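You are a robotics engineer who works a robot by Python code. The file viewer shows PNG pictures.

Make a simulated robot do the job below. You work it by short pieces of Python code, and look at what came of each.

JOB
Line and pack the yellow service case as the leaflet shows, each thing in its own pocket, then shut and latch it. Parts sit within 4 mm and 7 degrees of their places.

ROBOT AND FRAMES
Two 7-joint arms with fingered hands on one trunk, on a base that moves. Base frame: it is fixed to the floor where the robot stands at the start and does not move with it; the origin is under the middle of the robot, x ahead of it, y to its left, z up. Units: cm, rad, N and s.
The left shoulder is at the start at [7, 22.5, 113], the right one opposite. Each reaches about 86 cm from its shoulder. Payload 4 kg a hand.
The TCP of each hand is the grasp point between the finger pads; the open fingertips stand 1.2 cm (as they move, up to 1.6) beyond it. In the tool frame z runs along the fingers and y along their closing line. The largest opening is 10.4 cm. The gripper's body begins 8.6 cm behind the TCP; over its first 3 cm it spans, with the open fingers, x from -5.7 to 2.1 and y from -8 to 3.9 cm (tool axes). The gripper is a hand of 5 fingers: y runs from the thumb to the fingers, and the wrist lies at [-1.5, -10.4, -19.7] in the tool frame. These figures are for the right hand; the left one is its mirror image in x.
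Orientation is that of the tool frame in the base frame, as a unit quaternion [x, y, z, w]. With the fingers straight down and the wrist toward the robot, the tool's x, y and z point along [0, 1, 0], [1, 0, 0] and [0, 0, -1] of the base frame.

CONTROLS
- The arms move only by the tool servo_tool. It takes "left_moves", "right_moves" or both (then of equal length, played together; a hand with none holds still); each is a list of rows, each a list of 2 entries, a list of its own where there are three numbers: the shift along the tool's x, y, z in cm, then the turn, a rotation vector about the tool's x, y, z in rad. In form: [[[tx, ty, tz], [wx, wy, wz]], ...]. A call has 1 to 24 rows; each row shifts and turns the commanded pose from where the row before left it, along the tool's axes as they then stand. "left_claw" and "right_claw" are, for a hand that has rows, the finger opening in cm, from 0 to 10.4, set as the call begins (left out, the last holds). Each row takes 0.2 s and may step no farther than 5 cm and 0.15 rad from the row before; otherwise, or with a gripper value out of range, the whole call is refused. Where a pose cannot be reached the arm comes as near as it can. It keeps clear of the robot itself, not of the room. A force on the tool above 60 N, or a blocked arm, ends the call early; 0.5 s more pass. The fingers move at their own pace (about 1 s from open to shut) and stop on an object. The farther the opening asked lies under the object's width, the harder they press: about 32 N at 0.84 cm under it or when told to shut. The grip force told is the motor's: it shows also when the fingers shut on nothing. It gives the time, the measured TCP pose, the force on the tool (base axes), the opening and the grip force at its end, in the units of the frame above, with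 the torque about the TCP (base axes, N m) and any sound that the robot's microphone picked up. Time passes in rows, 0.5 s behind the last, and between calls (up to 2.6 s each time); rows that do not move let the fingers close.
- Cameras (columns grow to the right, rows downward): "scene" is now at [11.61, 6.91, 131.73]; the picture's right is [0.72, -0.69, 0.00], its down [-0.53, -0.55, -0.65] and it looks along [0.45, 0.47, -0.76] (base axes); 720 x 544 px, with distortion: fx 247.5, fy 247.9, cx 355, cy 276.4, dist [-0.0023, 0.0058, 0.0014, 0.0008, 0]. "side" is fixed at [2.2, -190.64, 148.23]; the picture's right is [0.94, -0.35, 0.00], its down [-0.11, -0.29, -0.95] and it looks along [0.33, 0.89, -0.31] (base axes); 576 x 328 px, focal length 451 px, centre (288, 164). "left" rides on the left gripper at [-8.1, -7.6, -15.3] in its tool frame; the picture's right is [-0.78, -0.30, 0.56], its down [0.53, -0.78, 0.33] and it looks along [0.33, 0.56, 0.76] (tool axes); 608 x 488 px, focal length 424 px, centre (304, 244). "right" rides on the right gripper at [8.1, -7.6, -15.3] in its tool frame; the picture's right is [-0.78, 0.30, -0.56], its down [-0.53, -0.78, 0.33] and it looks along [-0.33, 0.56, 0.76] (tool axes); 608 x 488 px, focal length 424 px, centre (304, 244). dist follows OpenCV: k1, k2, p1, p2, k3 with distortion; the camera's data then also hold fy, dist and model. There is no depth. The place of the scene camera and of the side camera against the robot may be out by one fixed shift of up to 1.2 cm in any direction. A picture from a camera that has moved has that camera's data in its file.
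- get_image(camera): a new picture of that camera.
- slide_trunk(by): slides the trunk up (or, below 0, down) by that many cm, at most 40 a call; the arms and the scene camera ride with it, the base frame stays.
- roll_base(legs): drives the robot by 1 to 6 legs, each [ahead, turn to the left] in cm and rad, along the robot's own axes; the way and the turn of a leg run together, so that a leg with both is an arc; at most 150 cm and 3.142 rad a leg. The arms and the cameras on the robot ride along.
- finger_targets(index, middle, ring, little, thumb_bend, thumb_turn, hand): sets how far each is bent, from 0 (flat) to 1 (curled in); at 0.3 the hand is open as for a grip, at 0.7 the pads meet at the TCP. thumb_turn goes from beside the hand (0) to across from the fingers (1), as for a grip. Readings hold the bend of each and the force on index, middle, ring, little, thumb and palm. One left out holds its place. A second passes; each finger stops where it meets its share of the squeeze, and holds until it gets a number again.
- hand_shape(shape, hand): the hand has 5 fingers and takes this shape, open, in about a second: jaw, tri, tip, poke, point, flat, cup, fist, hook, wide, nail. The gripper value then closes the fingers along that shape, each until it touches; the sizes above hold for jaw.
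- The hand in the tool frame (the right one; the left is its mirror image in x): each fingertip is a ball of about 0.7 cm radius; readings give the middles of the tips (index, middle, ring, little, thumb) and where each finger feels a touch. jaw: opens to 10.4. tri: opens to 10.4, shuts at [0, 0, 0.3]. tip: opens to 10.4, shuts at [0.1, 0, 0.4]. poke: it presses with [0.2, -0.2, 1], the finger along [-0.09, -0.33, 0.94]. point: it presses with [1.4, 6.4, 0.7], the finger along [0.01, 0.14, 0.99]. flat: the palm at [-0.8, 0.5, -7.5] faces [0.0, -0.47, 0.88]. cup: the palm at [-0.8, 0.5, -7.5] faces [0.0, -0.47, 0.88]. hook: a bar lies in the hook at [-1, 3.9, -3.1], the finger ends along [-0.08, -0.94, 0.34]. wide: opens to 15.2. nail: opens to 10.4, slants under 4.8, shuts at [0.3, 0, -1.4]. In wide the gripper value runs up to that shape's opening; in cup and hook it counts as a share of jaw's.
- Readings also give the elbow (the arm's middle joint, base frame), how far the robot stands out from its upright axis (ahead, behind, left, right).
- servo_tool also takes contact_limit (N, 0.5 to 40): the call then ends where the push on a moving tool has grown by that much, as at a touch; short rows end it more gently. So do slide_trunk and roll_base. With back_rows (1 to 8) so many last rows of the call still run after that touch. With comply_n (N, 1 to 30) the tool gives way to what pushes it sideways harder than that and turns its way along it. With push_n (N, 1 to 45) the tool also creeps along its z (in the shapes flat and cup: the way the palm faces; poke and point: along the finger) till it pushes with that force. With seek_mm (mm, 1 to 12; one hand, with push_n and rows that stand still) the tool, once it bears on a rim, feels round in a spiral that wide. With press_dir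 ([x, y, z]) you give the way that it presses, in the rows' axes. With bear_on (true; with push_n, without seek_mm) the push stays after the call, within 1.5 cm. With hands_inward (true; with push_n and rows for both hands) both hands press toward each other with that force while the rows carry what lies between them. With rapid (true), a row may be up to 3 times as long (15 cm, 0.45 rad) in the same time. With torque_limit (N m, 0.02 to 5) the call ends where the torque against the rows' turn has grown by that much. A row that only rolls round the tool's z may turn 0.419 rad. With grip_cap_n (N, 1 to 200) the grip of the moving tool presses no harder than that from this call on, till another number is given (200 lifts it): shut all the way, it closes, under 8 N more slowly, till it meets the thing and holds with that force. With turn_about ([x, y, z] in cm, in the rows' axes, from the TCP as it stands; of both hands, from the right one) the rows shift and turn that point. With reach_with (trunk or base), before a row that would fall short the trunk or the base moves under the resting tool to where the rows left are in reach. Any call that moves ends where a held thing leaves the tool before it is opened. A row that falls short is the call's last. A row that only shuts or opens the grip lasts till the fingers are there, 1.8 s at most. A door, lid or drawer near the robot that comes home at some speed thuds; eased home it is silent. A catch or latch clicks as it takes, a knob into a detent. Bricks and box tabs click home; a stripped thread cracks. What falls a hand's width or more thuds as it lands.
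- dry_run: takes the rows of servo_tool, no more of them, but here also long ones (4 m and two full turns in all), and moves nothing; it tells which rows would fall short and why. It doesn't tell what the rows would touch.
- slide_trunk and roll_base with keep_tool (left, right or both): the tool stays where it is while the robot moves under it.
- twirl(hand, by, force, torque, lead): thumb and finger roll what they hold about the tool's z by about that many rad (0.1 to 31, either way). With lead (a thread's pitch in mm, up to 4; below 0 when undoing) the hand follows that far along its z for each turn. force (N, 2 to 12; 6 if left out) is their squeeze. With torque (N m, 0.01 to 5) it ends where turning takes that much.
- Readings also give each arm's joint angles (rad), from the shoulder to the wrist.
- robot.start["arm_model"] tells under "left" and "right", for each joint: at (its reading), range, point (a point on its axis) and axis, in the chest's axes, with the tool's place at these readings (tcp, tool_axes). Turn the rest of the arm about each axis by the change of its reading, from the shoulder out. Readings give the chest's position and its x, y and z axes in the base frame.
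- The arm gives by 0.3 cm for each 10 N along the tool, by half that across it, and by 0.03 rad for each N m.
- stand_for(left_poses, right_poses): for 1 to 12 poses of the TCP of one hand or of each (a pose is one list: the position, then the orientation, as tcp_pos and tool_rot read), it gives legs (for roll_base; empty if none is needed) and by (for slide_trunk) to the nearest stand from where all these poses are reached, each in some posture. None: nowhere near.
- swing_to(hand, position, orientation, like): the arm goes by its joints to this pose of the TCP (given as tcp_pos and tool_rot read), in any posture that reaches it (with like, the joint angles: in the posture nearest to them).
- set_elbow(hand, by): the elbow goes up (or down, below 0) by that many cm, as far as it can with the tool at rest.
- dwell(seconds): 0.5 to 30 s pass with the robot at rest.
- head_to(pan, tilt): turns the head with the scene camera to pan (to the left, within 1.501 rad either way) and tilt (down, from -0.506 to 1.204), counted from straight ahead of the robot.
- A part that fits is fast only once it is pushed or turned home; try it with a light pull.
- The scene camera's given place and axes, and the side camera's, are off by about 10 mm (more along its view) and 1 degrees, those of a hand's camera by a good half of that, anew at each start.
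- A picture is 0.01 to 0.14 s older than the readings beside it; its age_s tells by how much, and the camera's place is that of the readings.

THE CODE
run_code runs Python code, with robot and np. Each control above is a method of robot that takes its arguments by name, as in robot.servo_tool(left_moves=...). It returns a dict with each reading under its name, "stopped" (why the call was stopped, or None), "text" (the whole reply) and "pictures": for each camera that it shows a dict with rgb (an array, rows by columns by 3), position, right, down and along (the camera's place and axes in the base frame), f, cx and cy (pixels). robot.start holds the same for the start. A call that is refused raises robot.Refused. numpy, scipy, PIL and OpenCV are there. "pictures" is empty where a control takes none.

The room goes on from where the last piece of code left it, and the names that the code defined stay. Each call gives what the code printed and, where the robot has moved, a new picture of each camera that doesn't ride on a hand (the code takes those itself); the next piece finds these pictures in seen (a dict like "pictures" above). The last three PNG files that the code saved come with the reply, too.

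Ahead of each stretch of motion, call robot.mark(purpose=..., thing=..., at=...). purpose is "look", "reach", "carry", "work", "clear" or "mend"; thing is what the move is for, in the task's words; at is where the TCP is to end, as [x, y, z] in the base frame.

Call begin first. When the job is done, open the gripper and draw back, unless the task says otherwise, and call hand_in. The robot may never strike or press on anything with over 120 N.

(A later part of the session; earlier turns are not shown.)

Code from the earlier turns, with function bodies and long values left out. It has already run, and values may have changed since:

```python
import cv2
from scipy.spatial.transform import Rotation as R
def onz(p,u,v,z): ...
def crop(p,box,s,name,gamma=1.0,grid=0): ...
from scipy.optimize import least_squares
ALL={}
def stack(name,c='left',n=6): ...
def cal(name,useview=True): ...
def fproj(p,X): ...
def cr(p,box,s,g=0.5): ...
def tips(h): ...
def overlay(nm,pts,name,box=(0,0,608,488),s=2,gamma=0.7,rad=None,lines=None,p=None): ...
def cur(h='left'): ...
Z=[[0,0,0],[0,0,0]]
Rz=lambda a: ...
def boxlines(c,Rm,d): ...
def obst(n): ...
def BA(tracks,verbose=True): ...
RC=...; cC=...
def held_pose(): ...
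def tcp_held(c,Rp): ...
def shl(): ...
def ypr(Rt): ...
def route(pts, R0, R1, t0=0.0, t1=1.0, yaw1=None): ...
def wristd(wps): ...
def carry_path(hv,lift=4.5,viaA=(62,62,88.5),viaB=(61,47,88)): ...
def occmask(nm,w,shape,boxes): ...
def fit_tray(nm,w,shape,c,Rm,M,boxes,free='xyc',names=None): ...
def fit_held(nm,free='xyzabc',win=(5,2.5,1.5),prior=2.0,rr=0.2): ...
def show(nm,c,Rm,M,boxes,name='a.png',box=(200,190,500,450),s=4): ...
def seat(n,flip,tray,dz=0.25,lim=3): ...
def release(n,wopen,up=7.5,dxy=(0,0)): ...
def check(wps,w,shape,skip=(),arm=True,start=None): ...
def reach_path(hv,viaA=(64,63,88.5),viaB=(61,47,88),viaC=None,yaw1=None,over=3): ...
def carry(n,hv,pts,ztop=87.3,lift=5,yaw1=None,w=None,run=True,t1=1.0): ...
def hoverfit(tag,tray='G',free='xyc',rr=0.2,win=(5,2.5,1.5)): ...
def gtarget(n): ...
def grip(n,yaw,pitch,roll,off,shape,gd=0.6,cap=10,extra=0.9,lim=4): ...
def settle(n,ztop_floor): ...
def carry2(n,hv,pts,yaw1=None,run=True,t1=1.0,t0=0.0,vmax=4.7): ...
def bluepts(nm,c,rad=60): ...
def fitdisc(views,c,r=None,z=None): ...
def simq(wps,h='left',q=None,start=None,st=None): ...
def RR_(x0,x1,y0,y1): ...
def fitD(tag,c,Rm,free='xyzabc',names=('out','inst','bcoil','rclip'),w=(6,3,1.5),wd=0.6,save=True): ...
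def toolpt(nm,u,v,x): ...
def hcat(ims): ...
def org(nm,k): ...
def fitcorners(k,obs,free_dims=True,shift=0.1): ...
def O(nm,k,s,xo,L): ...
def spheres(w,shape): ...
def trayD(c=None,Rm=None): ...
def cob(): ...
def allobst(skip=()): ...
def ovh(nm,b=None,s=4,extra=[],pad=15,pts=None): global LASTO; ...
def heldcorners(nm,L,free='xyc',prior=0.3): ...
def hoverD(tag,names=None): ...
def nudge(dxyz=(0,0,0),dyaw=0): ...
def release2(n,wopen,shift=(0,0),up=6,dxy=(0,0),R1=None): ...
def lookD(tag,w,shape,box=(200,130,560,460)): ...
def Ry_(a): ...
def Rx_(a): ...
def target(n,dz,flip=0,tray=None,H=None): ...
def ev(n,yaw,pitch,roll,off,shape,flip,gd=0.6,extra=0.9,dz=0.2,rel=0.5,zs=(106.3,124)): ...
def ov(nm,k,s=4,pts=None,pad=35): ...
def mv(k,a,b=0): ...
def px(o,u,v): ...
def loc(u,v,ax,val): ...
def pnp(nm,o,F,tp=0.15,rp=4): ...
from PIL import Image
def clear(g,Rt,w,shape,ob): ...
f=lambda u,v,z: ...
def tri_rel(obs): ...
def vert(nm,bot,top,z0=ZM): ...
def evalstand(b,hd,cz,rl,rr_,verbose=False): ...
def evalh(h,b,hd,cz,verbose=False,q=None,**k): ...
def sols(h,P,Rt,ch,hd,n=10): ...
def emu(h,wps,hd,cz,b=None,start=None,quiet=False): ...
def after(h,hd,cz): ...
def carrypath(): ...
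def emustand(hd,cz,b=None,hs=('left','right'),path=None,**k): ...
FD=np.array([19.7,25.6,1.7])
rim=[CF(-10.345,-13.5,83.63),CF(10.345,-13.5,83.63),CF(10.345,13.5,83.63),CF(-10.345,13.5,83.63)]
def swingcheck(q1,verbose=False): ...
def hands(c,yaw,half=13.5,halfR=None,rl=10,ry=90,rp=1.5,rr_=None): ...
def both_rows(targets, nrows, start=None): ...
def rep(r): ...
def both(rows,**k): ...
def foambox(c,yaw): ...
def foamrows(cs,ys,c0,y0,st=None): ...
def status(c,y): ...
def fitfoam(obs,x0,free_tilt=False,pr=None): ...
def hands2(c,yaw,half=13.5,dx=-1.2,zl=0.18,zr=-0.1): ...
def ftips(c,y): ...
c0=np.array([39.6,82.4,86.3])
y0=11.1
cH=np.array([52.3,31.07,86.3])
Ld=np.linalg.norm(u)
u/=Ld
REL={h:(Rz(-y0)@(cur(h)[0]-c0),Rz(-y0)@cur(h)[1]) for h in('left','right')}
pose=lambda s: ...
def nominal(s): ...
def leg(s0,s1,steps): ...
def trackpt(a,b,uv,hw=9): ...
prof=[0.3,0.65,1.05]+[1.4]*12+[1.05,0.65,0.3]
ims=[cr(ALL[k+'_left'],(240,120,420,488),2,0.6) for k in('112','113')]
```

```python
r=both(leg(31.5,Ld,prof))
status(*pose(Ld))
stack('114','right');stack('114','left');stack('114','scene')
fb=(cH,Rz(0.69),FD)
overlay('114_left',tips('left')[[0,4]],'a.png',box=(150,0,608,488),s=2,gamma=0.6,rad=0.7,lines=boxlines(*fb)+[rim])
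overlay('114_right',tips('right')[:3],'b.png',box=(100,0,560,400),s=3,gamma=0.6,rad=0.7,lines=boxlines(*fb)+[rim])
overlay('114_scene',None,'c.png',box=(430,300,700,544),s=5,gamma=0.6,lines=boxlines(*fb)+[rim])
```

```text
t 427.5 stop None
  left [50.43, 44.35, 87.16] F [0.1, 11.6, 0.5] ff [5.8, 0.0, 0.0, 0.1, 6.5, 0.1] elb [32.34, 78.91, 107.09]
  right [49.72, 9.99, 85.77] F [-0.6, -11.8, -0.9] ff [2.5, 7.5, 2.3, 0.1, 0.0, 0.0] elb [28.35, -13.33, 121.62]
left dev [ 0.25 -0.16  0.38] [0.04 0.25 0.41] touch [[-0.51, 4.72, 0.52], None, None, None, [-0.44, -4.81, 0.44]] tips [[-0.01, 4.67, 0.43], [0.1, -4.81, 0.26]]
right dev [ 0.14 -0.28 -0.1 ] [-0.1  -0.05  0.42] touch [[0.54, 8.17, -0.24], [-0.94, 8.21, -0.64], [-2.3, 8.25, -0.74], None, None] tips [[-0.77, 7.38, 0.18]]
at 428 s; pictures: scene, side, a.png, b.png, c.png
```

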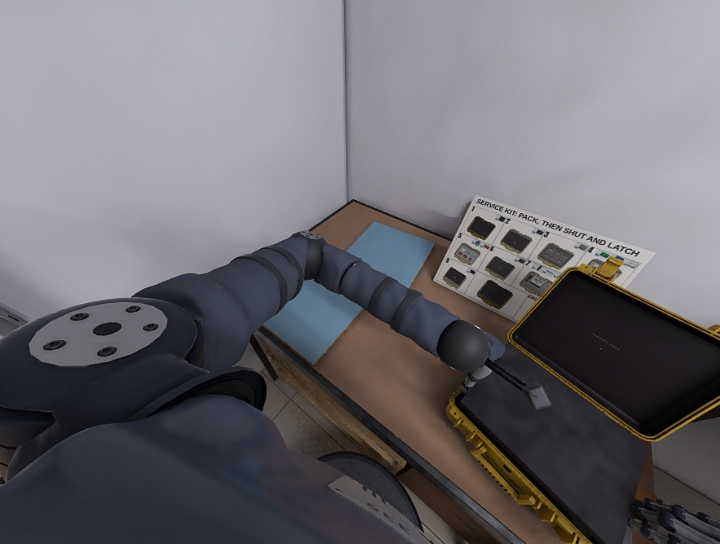

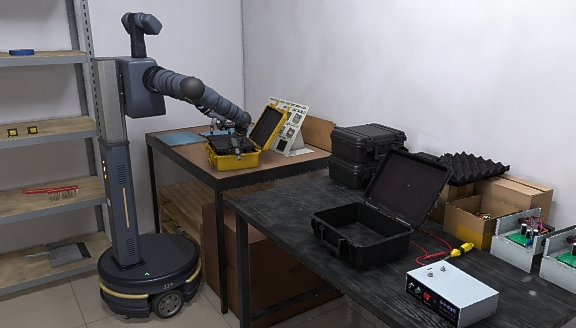

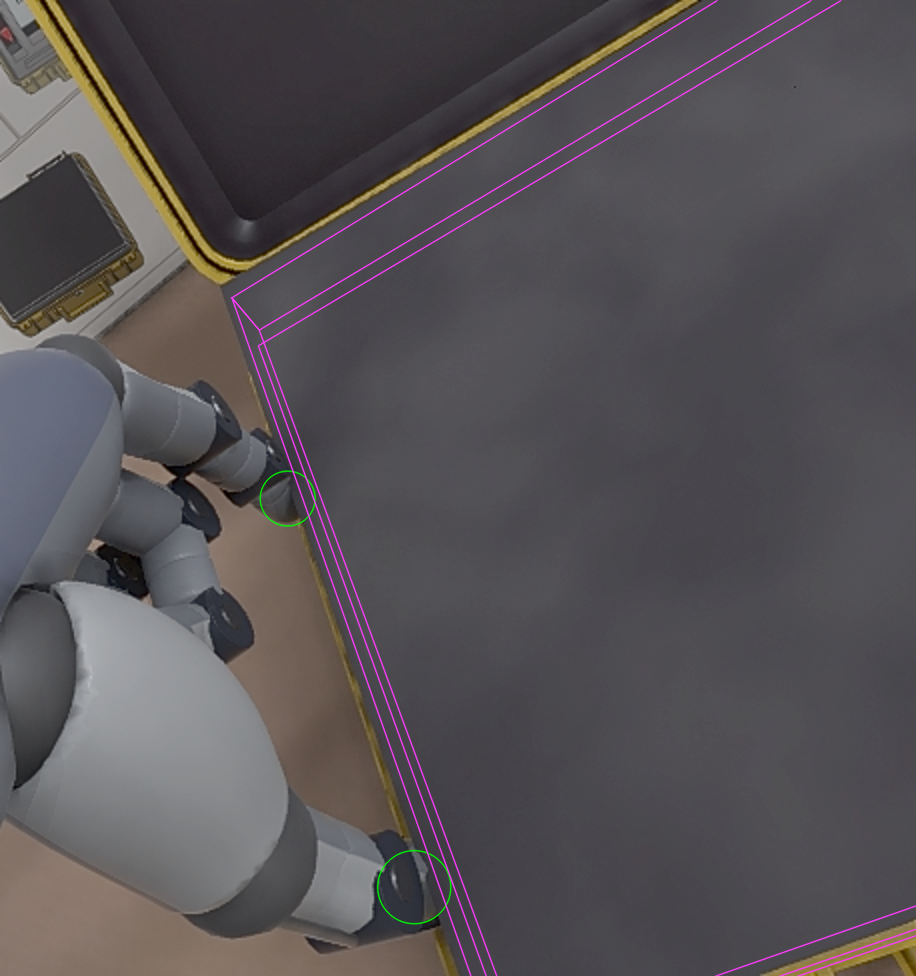

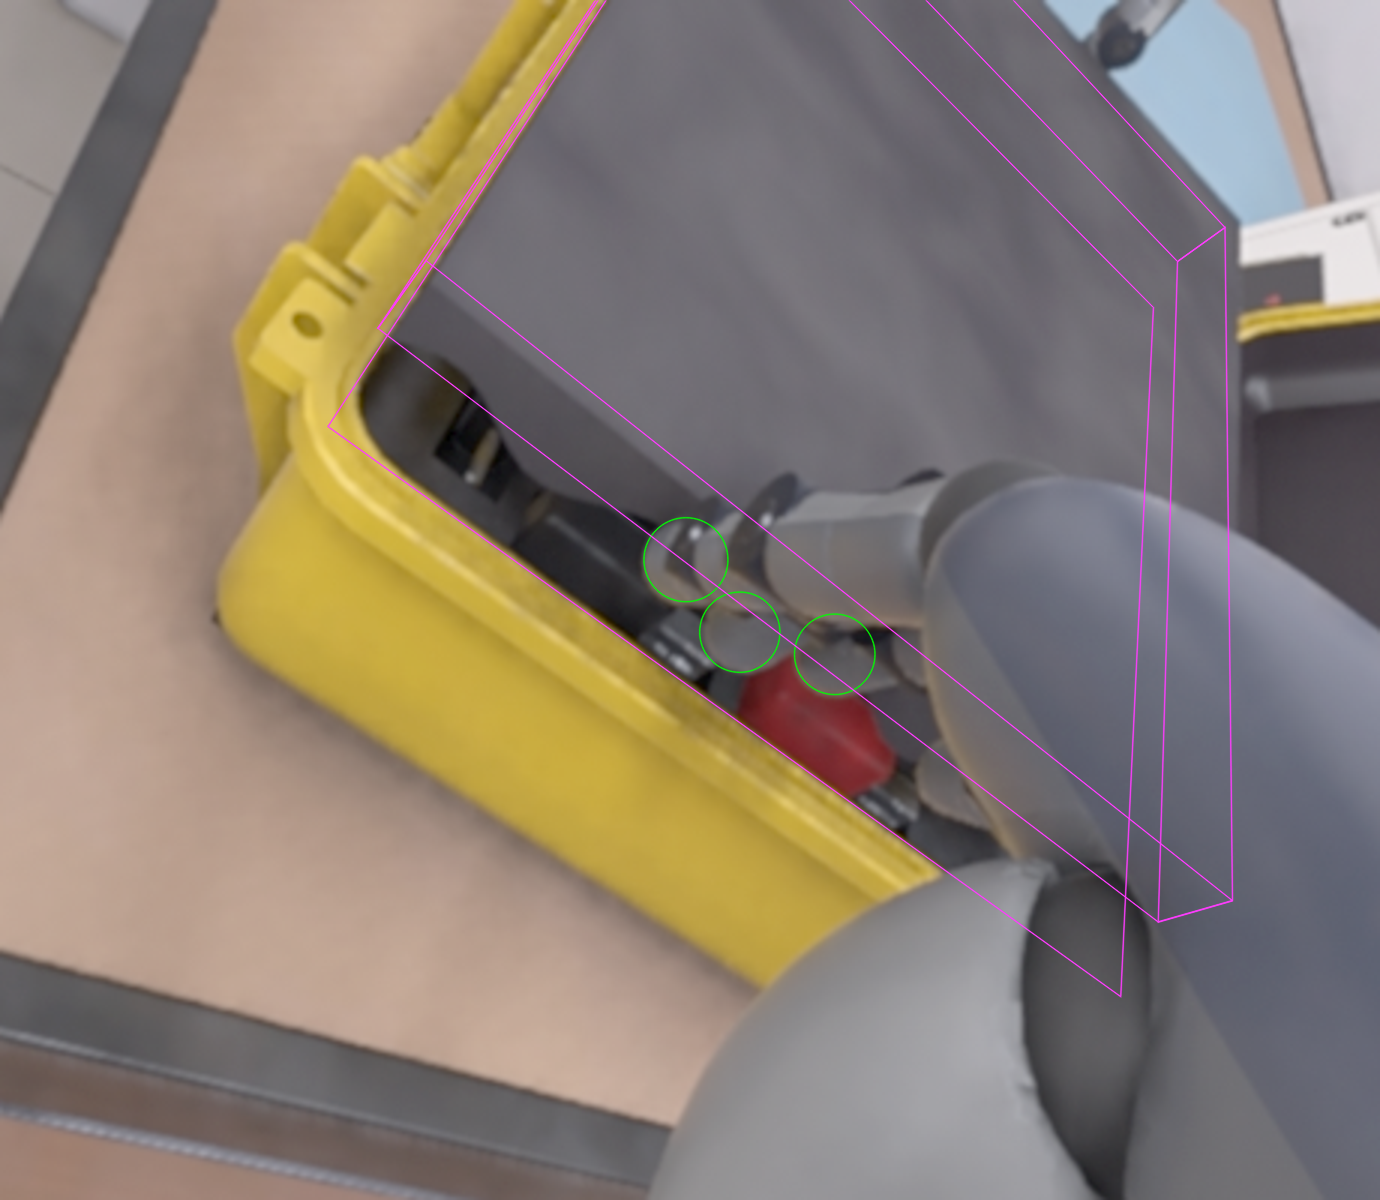

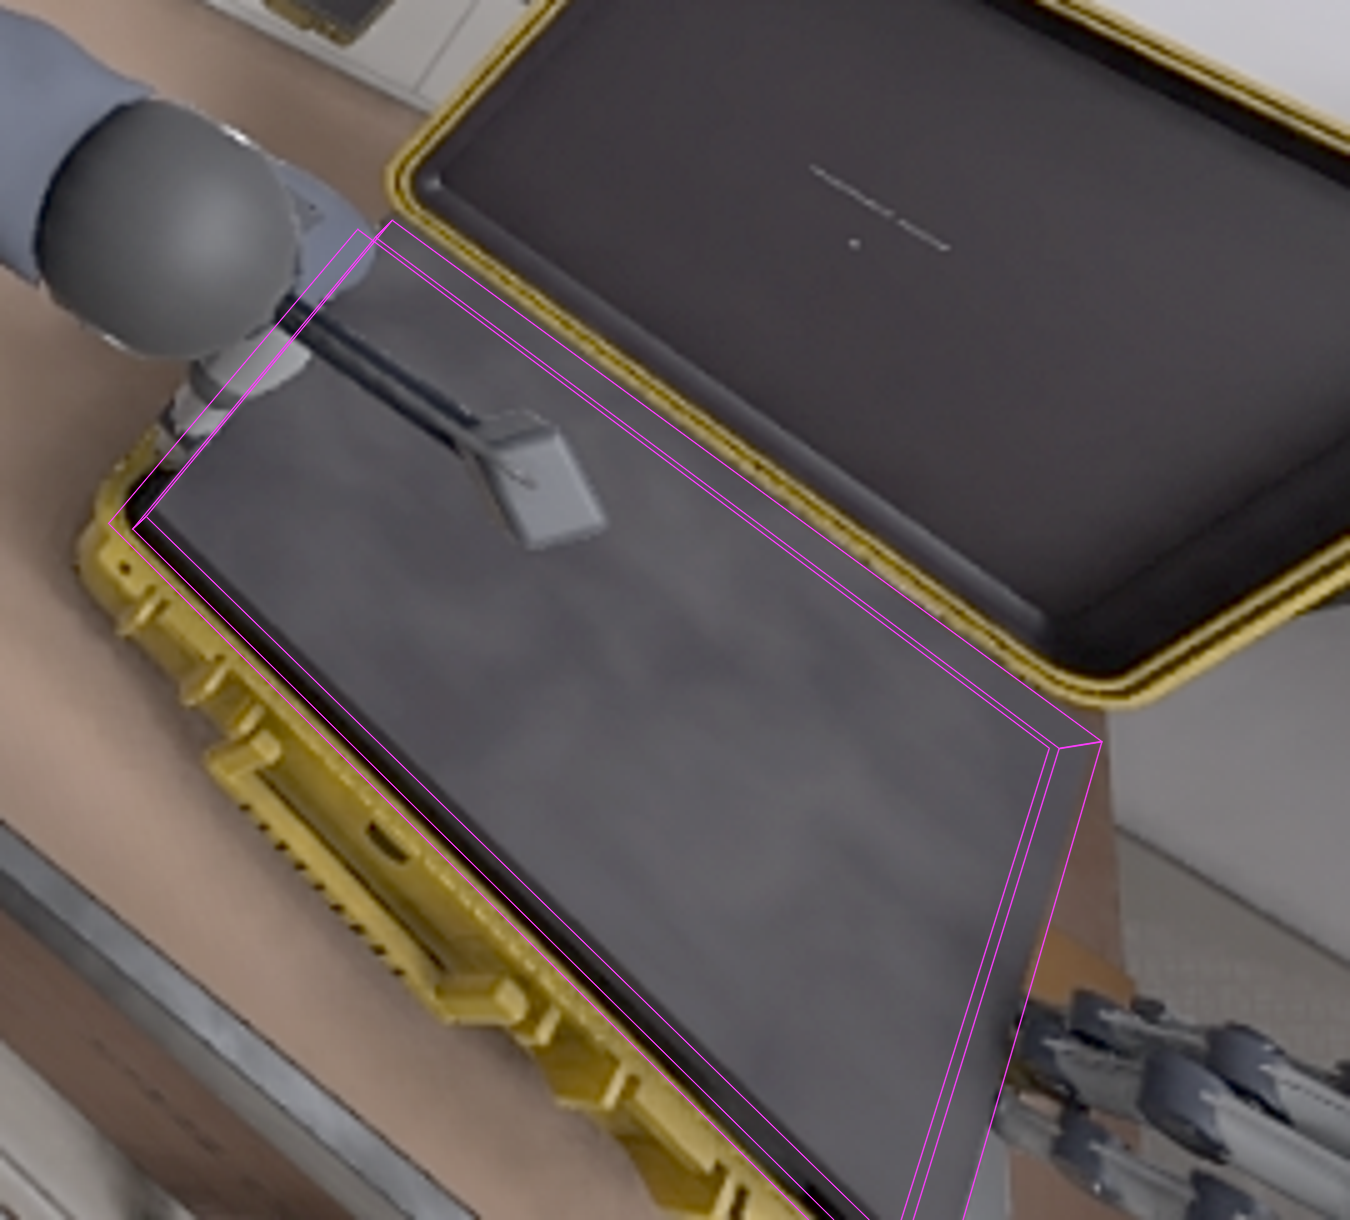

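```python
def zc(nm,u,v,h=22,s=8,g=0.55):
    b=(int(u)-h,int(v)-h,int(u)+h,int(v)+h);crop(ALL[nm],b,s,'t.png',g,grid=10);return np.array(Image.open('t.png'))
Image.fromarray(np.vstack([hcat([zc('114_right',241,97),zc('114_right',512,73),zc('114_right',202,108),zc('114_left',260,142)]),
 hcat([zc('114_scene',459,406),zc('114_scene',507,343),zc('114_scene',650,445),zc('114_left',570,465)])])).save('a.png')
for nm,u,v in(('95_left',467.3,204.3),('97_left',470,182.7),('98_left',376.7,249),('100_left',455.2,176.5),('82_left',499,369.5),('114_right',202.3,108.3),('114_scene',455,413.6),('101_scene',456.5,412.3)):
    X=onz(cal(nm),u,v,83.63);print(nm,X.round(2),(RC.T@(X-cC)).round(2))
```

```text
95_left [41.74 19.34 83.63] [-11.44 -11.59   0.  ]
97_left [41.66 19.39 83.63] [-11.52 -11.55   0.  ]
98_left [41.55 19.21 83.63] [-11.64 -11.72   0.  ]
100_left [41.68 19.35 83.63] [-11.5  -11.58   0.  ]
82_left [41.58 42.82 83.63] [-11.32  11.89   0.  ]
114_right [41.67 19.06 83.63] [-11.52 -11.87   0.  ]
114_scene [41.66 42.89 83.63] [-11.24  11.96   0.  ]
101_scene [41.65 42.93 83.63] [-11.25  11.99   0.  ]
at 428 s; pictures: t.png, a.png
```

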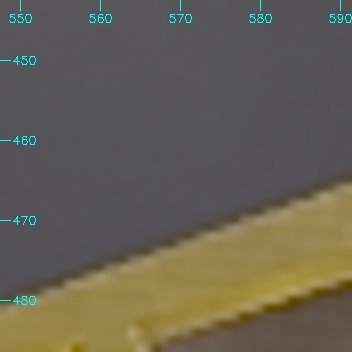

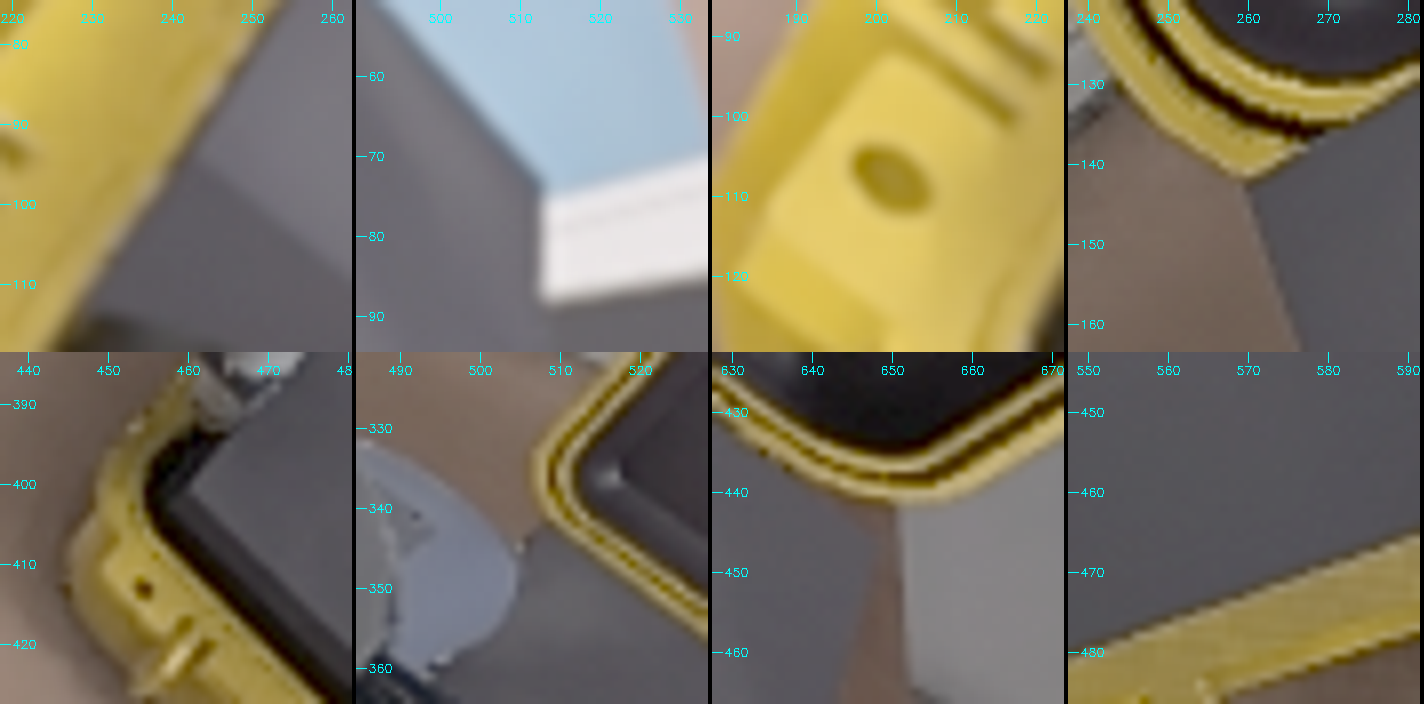

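```python
def fitfoam2(obs,edges,x0,off={},flat=False,z=None):
    def f(x):
        Rm=Rz(x[3])@R.from_euler('xy',x[4:6],degrees=True).as_matrix();Cn=lambda s:x[:3]+Rm@np.array([s[0]*19.7/2,s[1]*25.62/2,0])
        o=[(fproj(cal(nm),Cn(s)+off.get(nm,0))[0]-[u,v])*(1.0 if 'scene' in nm else 0.6) for nm,s,u,v in obs]
        for nm,s1,s2,u,v in edges:
            a,b=fproj(cal(nm),np.array([Cn(s1),Cn(s2)])+off.get(nm,0));t=(b-a)/np.linalg.norm(b-a);o.append([0.6*(t[0]*(v-a[1])-t[1]*(u-a[0]))])
        return np.r_[np.concatenate(o),x[4:6]*(30 if flat else 0.3),(x[2]-x0[2])*(30 if z else 1)]
    s=least_squares(f,np.array(x0,float));print('c',s.x[:3].round(2),'yaw',s.x[3].round(2),'tilt',s.x[4:].round(2),'rel case',(s.x[:3]-cC).round(2),'res',s.fun[:-3].round(1));return s.x
obs=[('114_right',(-1,-1),242.3,93),('114_right',(1,1),512.7,73.7),('114_left',(1,1),259.6,142),('114_scene',(-1,1),459.7,400.3),('114_scene',(1,1),508.7,341),('114_scene',(1,-1),648.5,446.3)]
edges=[('114_left',(-1,1),(-1,-1),548,481),('114_left',(-1,1),(-1,-1),592,465.5)]
xa=fitfoam2(obs,edges,[52.6,31,87.1,1,0,0])
xb=fitfoam2(obs,edges,[52.6,31,87.1,1,0,0],off={'114_right':np.array([0,-0.27,0]),'114_scene':np.array([0.05,0.04,0])})
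print(tips('left')[[0,4]],tips('right')[:3])
```

```text
c [52.48 31.16 87.22] yaw 0.71 tilt [ 1.58 -0.23] rel case [-0.56  0.09  3.59] res [ 0.1 -0.2  0.4 -0.5 -0.1  0.3 -0.2  0.9  0.1  0.9 -0.3  0.4  0.3  0.2]
c [52.48 31.16 87.33] yaw 0.71 tilt [1.41 0.13] rel case [-0.56  0.09  3.7 ] res [-0.  -0.1  0.5  0.3 -0.2  0.3 -0.   0.3  0.1  0.6 -0.1 -0.1  0.1 -0. ]
[[54.99 44.4  86.74]
 [45.51 44.33 86.93]] [[48.68 17.27 86.4 ]
 [50.38 17.28 85.82]
 [51.85 17.42 86.65]]
at 428 s; pictures: none, as the robot has not moved
```

```python
st={h:cur(h) for h in('left','right')}
cT=np.array([52.48,31.16,87.28]);cT1=np.array([53.04,31.07,85.85])
def rigid(s,sz):
    D=R.from_rotvec(np.radians([-1.5*s,0,-0.3*s])).as_matrix();c=cT+(cT1-cT)*[s,s,sz]
    return {h:(c+D@(st[h][0]-cT),D@st[h][1]) for h in st}
tg=[rigid(0.2,0.08),rigid(0.6,0.28),rigid(0.9,0.5),rigid(1,0.7),rigid(1,0.86),rigid(1,0.95),rigid(1,1)]
robot.mark(purpose="carry",thing='top foam',at=tg[-1]['left'][0].tolist())
rows=both_rows(tg,[1]*7,start=st)
for k in rows: rows[k]+=[Z,Z]
r=both(rows);print(r['left_mean force'],r['right_mean force'])
print({h:(cur(h)[0]-tg[-1][h][0]).round(2) for h in st},r.get('left_touch'),r.get('right_touch'))
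stack('115','right');stack('115','left');stack('115','scene')
Image.fromarray(np.vstack([hcat([zc('115_right',241,97),zc('115_right',512,73),zc('115_right',202,90),zc('115_left',260,142)]),
 hcat([zc('115_scene',459,406),zc('115_scene',507,343),zc('115_scene',645,445),zc('115_left',570,465)])])).save('a.png')
```

```text
t 429.8 stop None
  left [50.93, 44.42, 85.41] F [-1.1, 13.4, -0.3] ff [5.0, 0.0, 0.0, 0.0, 7.9, 0.1] elb [31.69, 78.99, 105.92]
  right [50.19, 9.91, 84.92] F [0.3, -13.9, 0.3] ff [3.7, 7.8, 1.3, 0.1, 0.1, 0.1] elb [28.76, -13.05, 121.08]
[-0.09, 12.76, -0.34] [0.1, -12.93, -0.28]
{'left': array([-0.12, -0.06,  0.04]), 'right': array([0.04, 0.08, 0.11])} [[-0.54, 4.69, 0.25], None, None, None, [-0.38, -4.79, 0.49]] [[1.14, 8.09, -0.18], [-0.96, 8.09, -0.55], [-2.45, 8.27, -0.71], None, None]
at 430 s; pictures: scene, side, t.png, a.png
```

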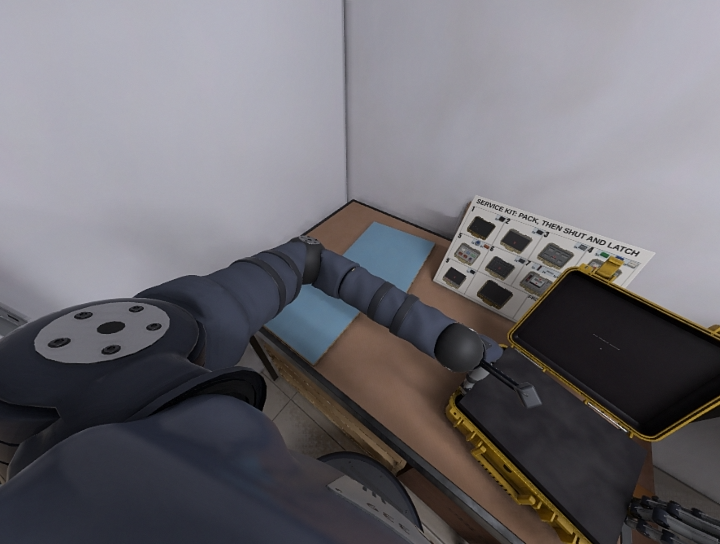

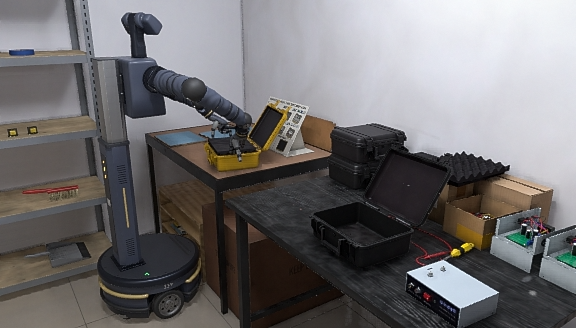

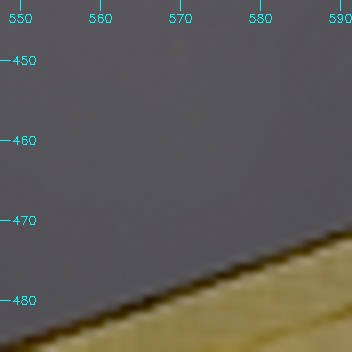

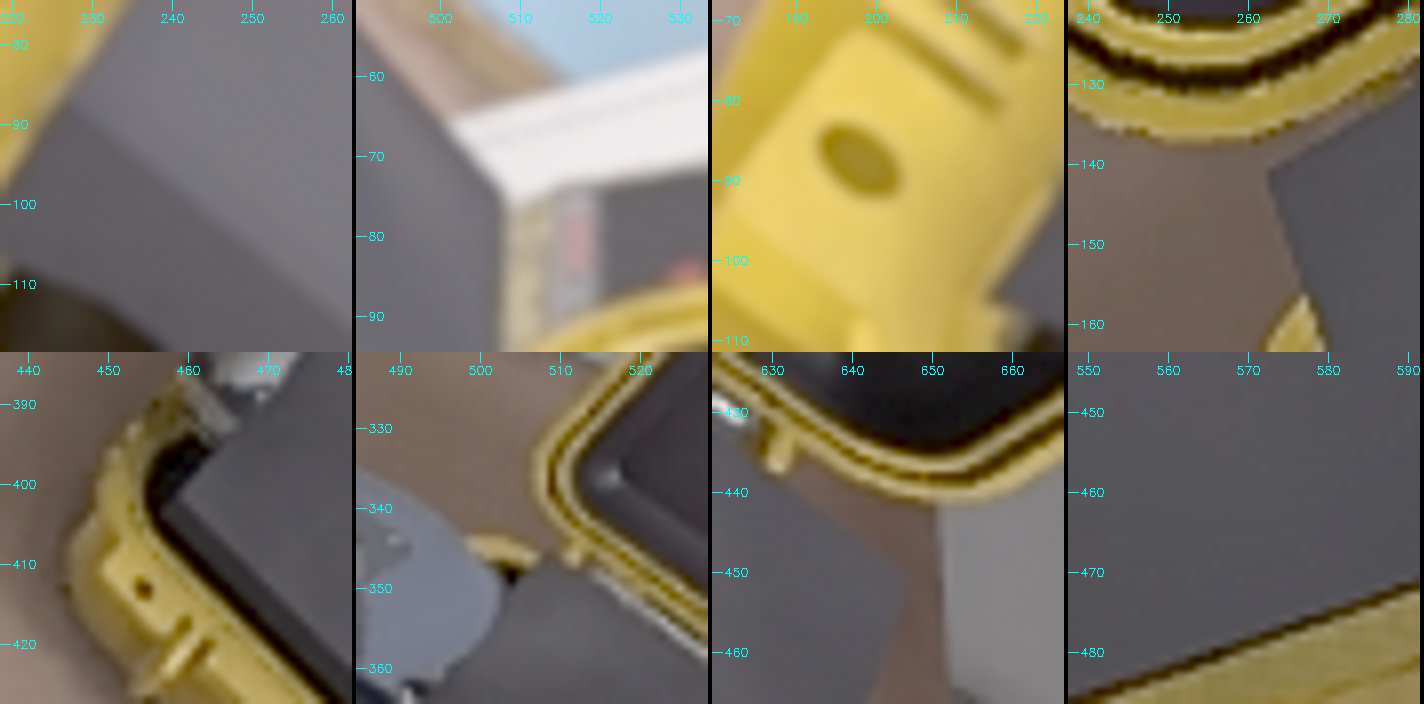

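```python
X=onz(cal('115_right'),198,87.5,83.63);oR=X-[41.66,19.33,83.63];print(oR)
X=onz(cal('115_scene'),454.5,413,83.63);oS=X-[41.6,42.85,83.63];print(oS)
obs=[('115_right',(-1,-1),226.7,87),('115_right',(1,1),508,75),('115_left',(1,1),262.2,141),('115_scene',(-1,1),458.3,402.3),('115_scene',(1,1),508.3,345.7),('115_scene',(1,-1),647.5,450.7)]
edges=[('115_left',(-1,1),(-1,-1),548,485),('115_left',(-1,1),(-1,-1),591,470.8)]
xa=fitfoam2(obs,edges,[53,31,85.9,1,0,0])
xb=fitfoam2(obs,edges,[53,31,85.9,1,0,0],off={'115_right':oR,'115_scene':oS})
print(tips('left')[[0,4]],tips('right')[:3])
```

```text
[-0.08 -0.23  0.  ]
[0.07 0.16 0.  ]
c [52.65 30.85 85.84] yaw -0.53 tilt [-0.06 -0.75] rel case [-0.39 -0.22  2.21] res [ 0.  -0.2  0.  -1.   0.5  0.2 -0.1  0.5  0.3 -0.  -0.3  0.1  0.1  0.3]
c [52.67 30.76 86.  ] yaw -0.37 tilt [-0.29 -0.29] rel case [-0.37 -0.32  2.37] res [-0.3 -0.2 -0.1 -0.5  0.9 -0.3  0.2 -0.2  0.1 -0.5 -0.1 -1.1 -0.1  0.1]
[[55.5  44.18 85.03]
 [46.02 44.25 85.16]] [[48.74 17.25 85.58]
 [51.19 17.21 85.07]
 [52.61 17.34 85.84]]
at 430 s; pictures: none, as the robot has not moved
```

```python
st={h:cur(h) for h in('left','right')}
cT=np.array([52.66,30.81,85.92]);cT1=np.array([53.04,31.05,85.76])
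def rigid(s,sz):
    D=Rz(0.8*s);c=cT+(cT1-cT)*[s,s,sz]
    return {h:(c+D@(st[h][0]-cT),D@st[h][1]) for h in st}
tg=[rigid(0.3,0),rigid(0.7,0.1),rigid(1,0.3),rigid(1,0.7),rigid(1,1)]
rows=both_rows(tg,[1]*5,start=st)
for k in rows: rows[k]+=[Z,Z]
r=both(rows);print(r['left_mean force'],r['right_mean force'])
print({h:(cur(h)[0]-tg[-1][h][0]).round(2) for h in st},r.get('left_touch'),r.get('right_touch'))
stack('116','right');stack('116','left');stack('116','scene')
def sheet(t): Image.fromarray(np.vstack([hcat([zc(t+'_right',235,92),zc(t+'_right',508,73),zc(t+'_right',195,85),zc(t+'_left',260,142)]),
 hcat([zc(t+'_scene',459,406),zc(t+'_scene',507,343),zc(t+'_scene',645,445),zc(t+'_left',570,465)])])).save('a.png')
sheet('116')
```

```text
t 432.0 stop None
  left [51.14, 44.59, 85.29] F [-1.0, 12.4, -1.2] ff [6.2, 0.1, 0.0, 0.0, 5.9, 0.1] elb [31.25, 79.27, 105.76]
  right [50.8, 10.08, 84.78] F [0.7, -12.3, 0.5] ff [2.0, 7.8, 3.5, 0.1, 0.0, 0.0] elb [29.25, -13.1, 120.86]
[-0.14, 12.12, -0.15] [0.07, -12.49, 1.02]
{'left': array([ 0.11, -0.01, -0.04]), 'right': array([ 0.1 ,  0.1 , -0.02])} [[-0.38, 4.61, 0.32], None, None, None, [-0.5, -4.66, 0.39]] [[0.68, 8.12, -0.28], [-1.19, 8.09, -0.33], [-2.36, 8.0, -0.92], None, None]
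at 433 s; pictures: scene, side, t.png, a.png
```

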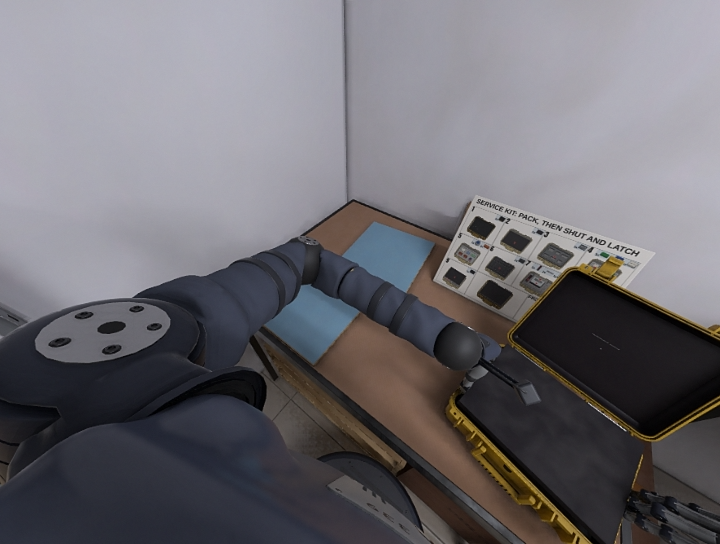

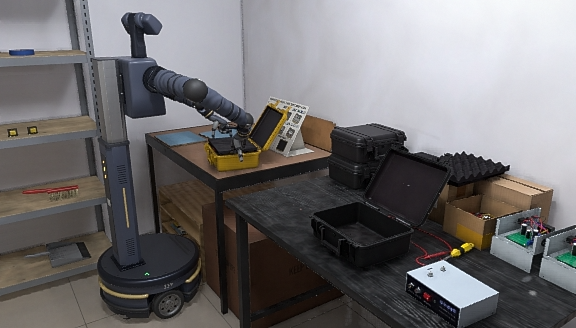

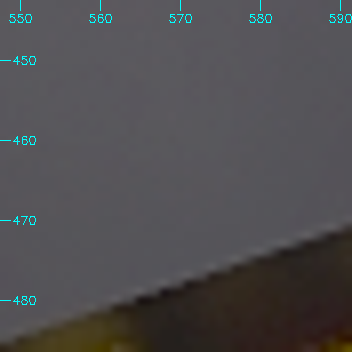

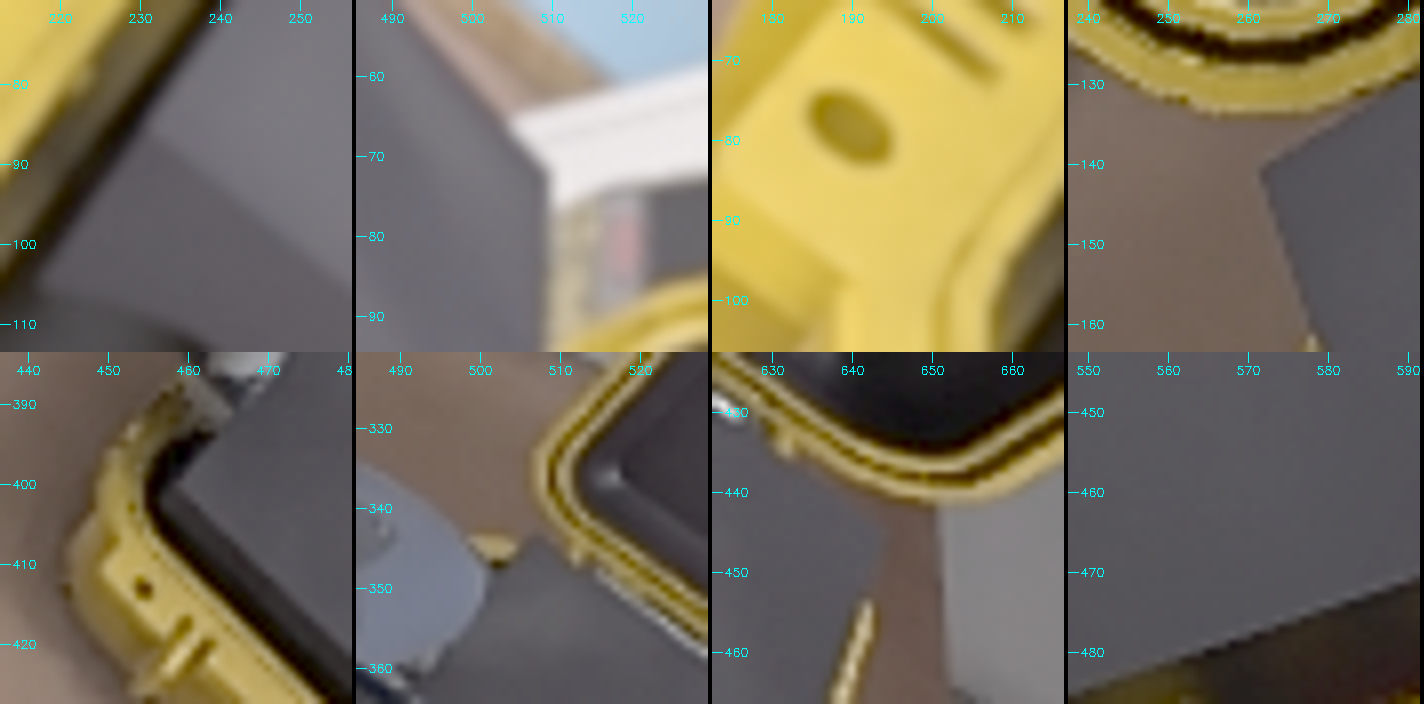

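```python
X=onz(cal('116_right'),189.7,78.5,83.63);oR=X-[41.66,19.33,83.63];print(oR)
X=onz(cal('116_scene'),454.5,413,83.63);oS=X-[41.6,42.85,83.63];print(oS)
obs=[('116_right',(-1,-1),230,85.3),('116_right',(1,1),509.7,71.5),('116_left',(1,1),261.3,141),('116_scene',(-1,1),458,400),('116_scene',(1,1),506.3,343.3),('116_scene',(1,-1),644.5,445.5)]
edges=[('116_left',(-1,1),(-1,-1),548,485),('116_left',(-1,1),(-1,-1),591,470.5)]
xa=fitfoam2(obs,edges,[53,31,85.8,1,0,0])
xb=fitfoam2(obs,edges,[53,31,85.8,1,0,0],off={'116_right':oR,'116_scene':oS})
overlay('116_right',None,'b.png',box=(100,0,560,400),s=3,gamma=0.6,lines=[rim])
```

```text
[ 0.1  -0.08  0.  ]
[0.07 0.17 0.  ]
c [53.17 31.18 85.84] yaw 0.47 tilt [ 0.01 -0.28] rel case [0.13 0.1  2.21] res [-0.4 -0.4 -0.9 -0.4 -0.5 -0.1  0.6  1.   0.8  0.3 -0.3 -0.4  0.2  0.2]
c [53.13 31.13 85.88] yaw 0.3 tilt [-0.31 -0.51] rel case [0.09 0.06 2.25] res [-0.2 -0.2 -0.5  0.5  0.  -0.6  0.   0.2  0.6 -0.2 -0.2 -1.1 -0.1 -0.1]
at 433 s; pictures: b.png
```

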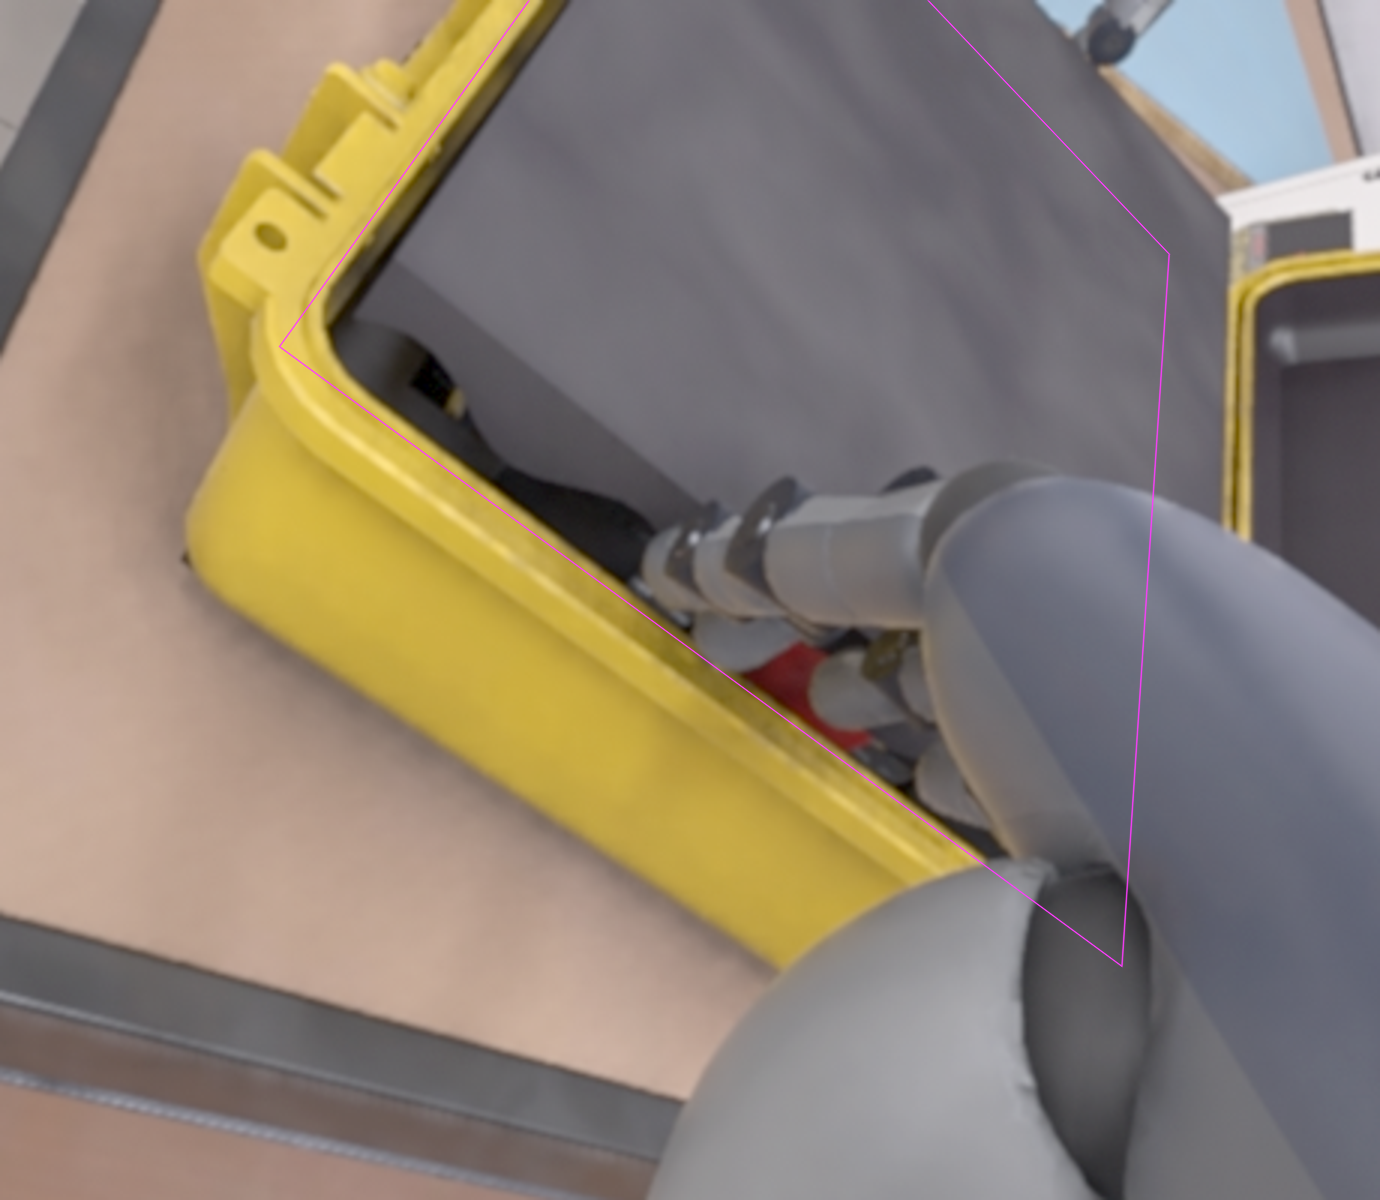

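```python
st={h:cur(h) for h in('left','right')}
def rel(a,b,z,x=0): return {'left':(st['left'][0]+[x,a,z],st['left'][1]),'right':(st['right'][0]+[x,-b,z],st['right'][1])}
tg=[rel(0.13,0.27,0),rel(0.28,0.58,0),rel(0.45,0.9,0),rel(0.8,1.3,0.03),rel(1.4,1.9,0.2),rel(2.0,2.4,1.2),rel(2.4,2.7,3.0),rel(2.6,2.8,5.0),rel(2.6,2.8,6.0)]
robot.mark(purpose="clear",thing='top foam',at=tg[-1]['left'][0].tolist())
r=both(both_rows(tg,[1]*len(tg),start=st));print([l for l in r['text'].split('\n') if 'sound' in l])
stack('117','right');stack('117','left');stack('117','scene')
fb=(np.array([53.04,31.07,84.95]),Rz(0.4),FD)
overlay('117_left',None,'a.png',box=(150,0,608,488),s=3,gamma=0.6,lines=boxlines(*fb))
overlay('117_right',None,'b.png',box=(100,0,560,400),s=3,gamma=0.6,lines=boxlines(*fb))
overlay('117_scene',None,'c.png',box=(430,300,700,544),s=5,gamma=0.6,lines=boxlines(*fb))
```

```text
t 434.8 stop None
  left [51.02, 46.73, 91.24] F [-0.2, -0.7, 0.0] ff [0.0, 0.0, 0.0, 0.1, 0.0, 0.0] elb [31.26, 81.59, 109.41]
  right [50.84, 7.76, 90.83] F [0.3, 0.2, 0.5] ff [0.1, 0.0, 0.0, 0.0, 0.0, 0.0] elb [26.15, -13.79, 122.61]
[]
at 435 s; pictures: scene, side, a.png, b.png, c.png
```

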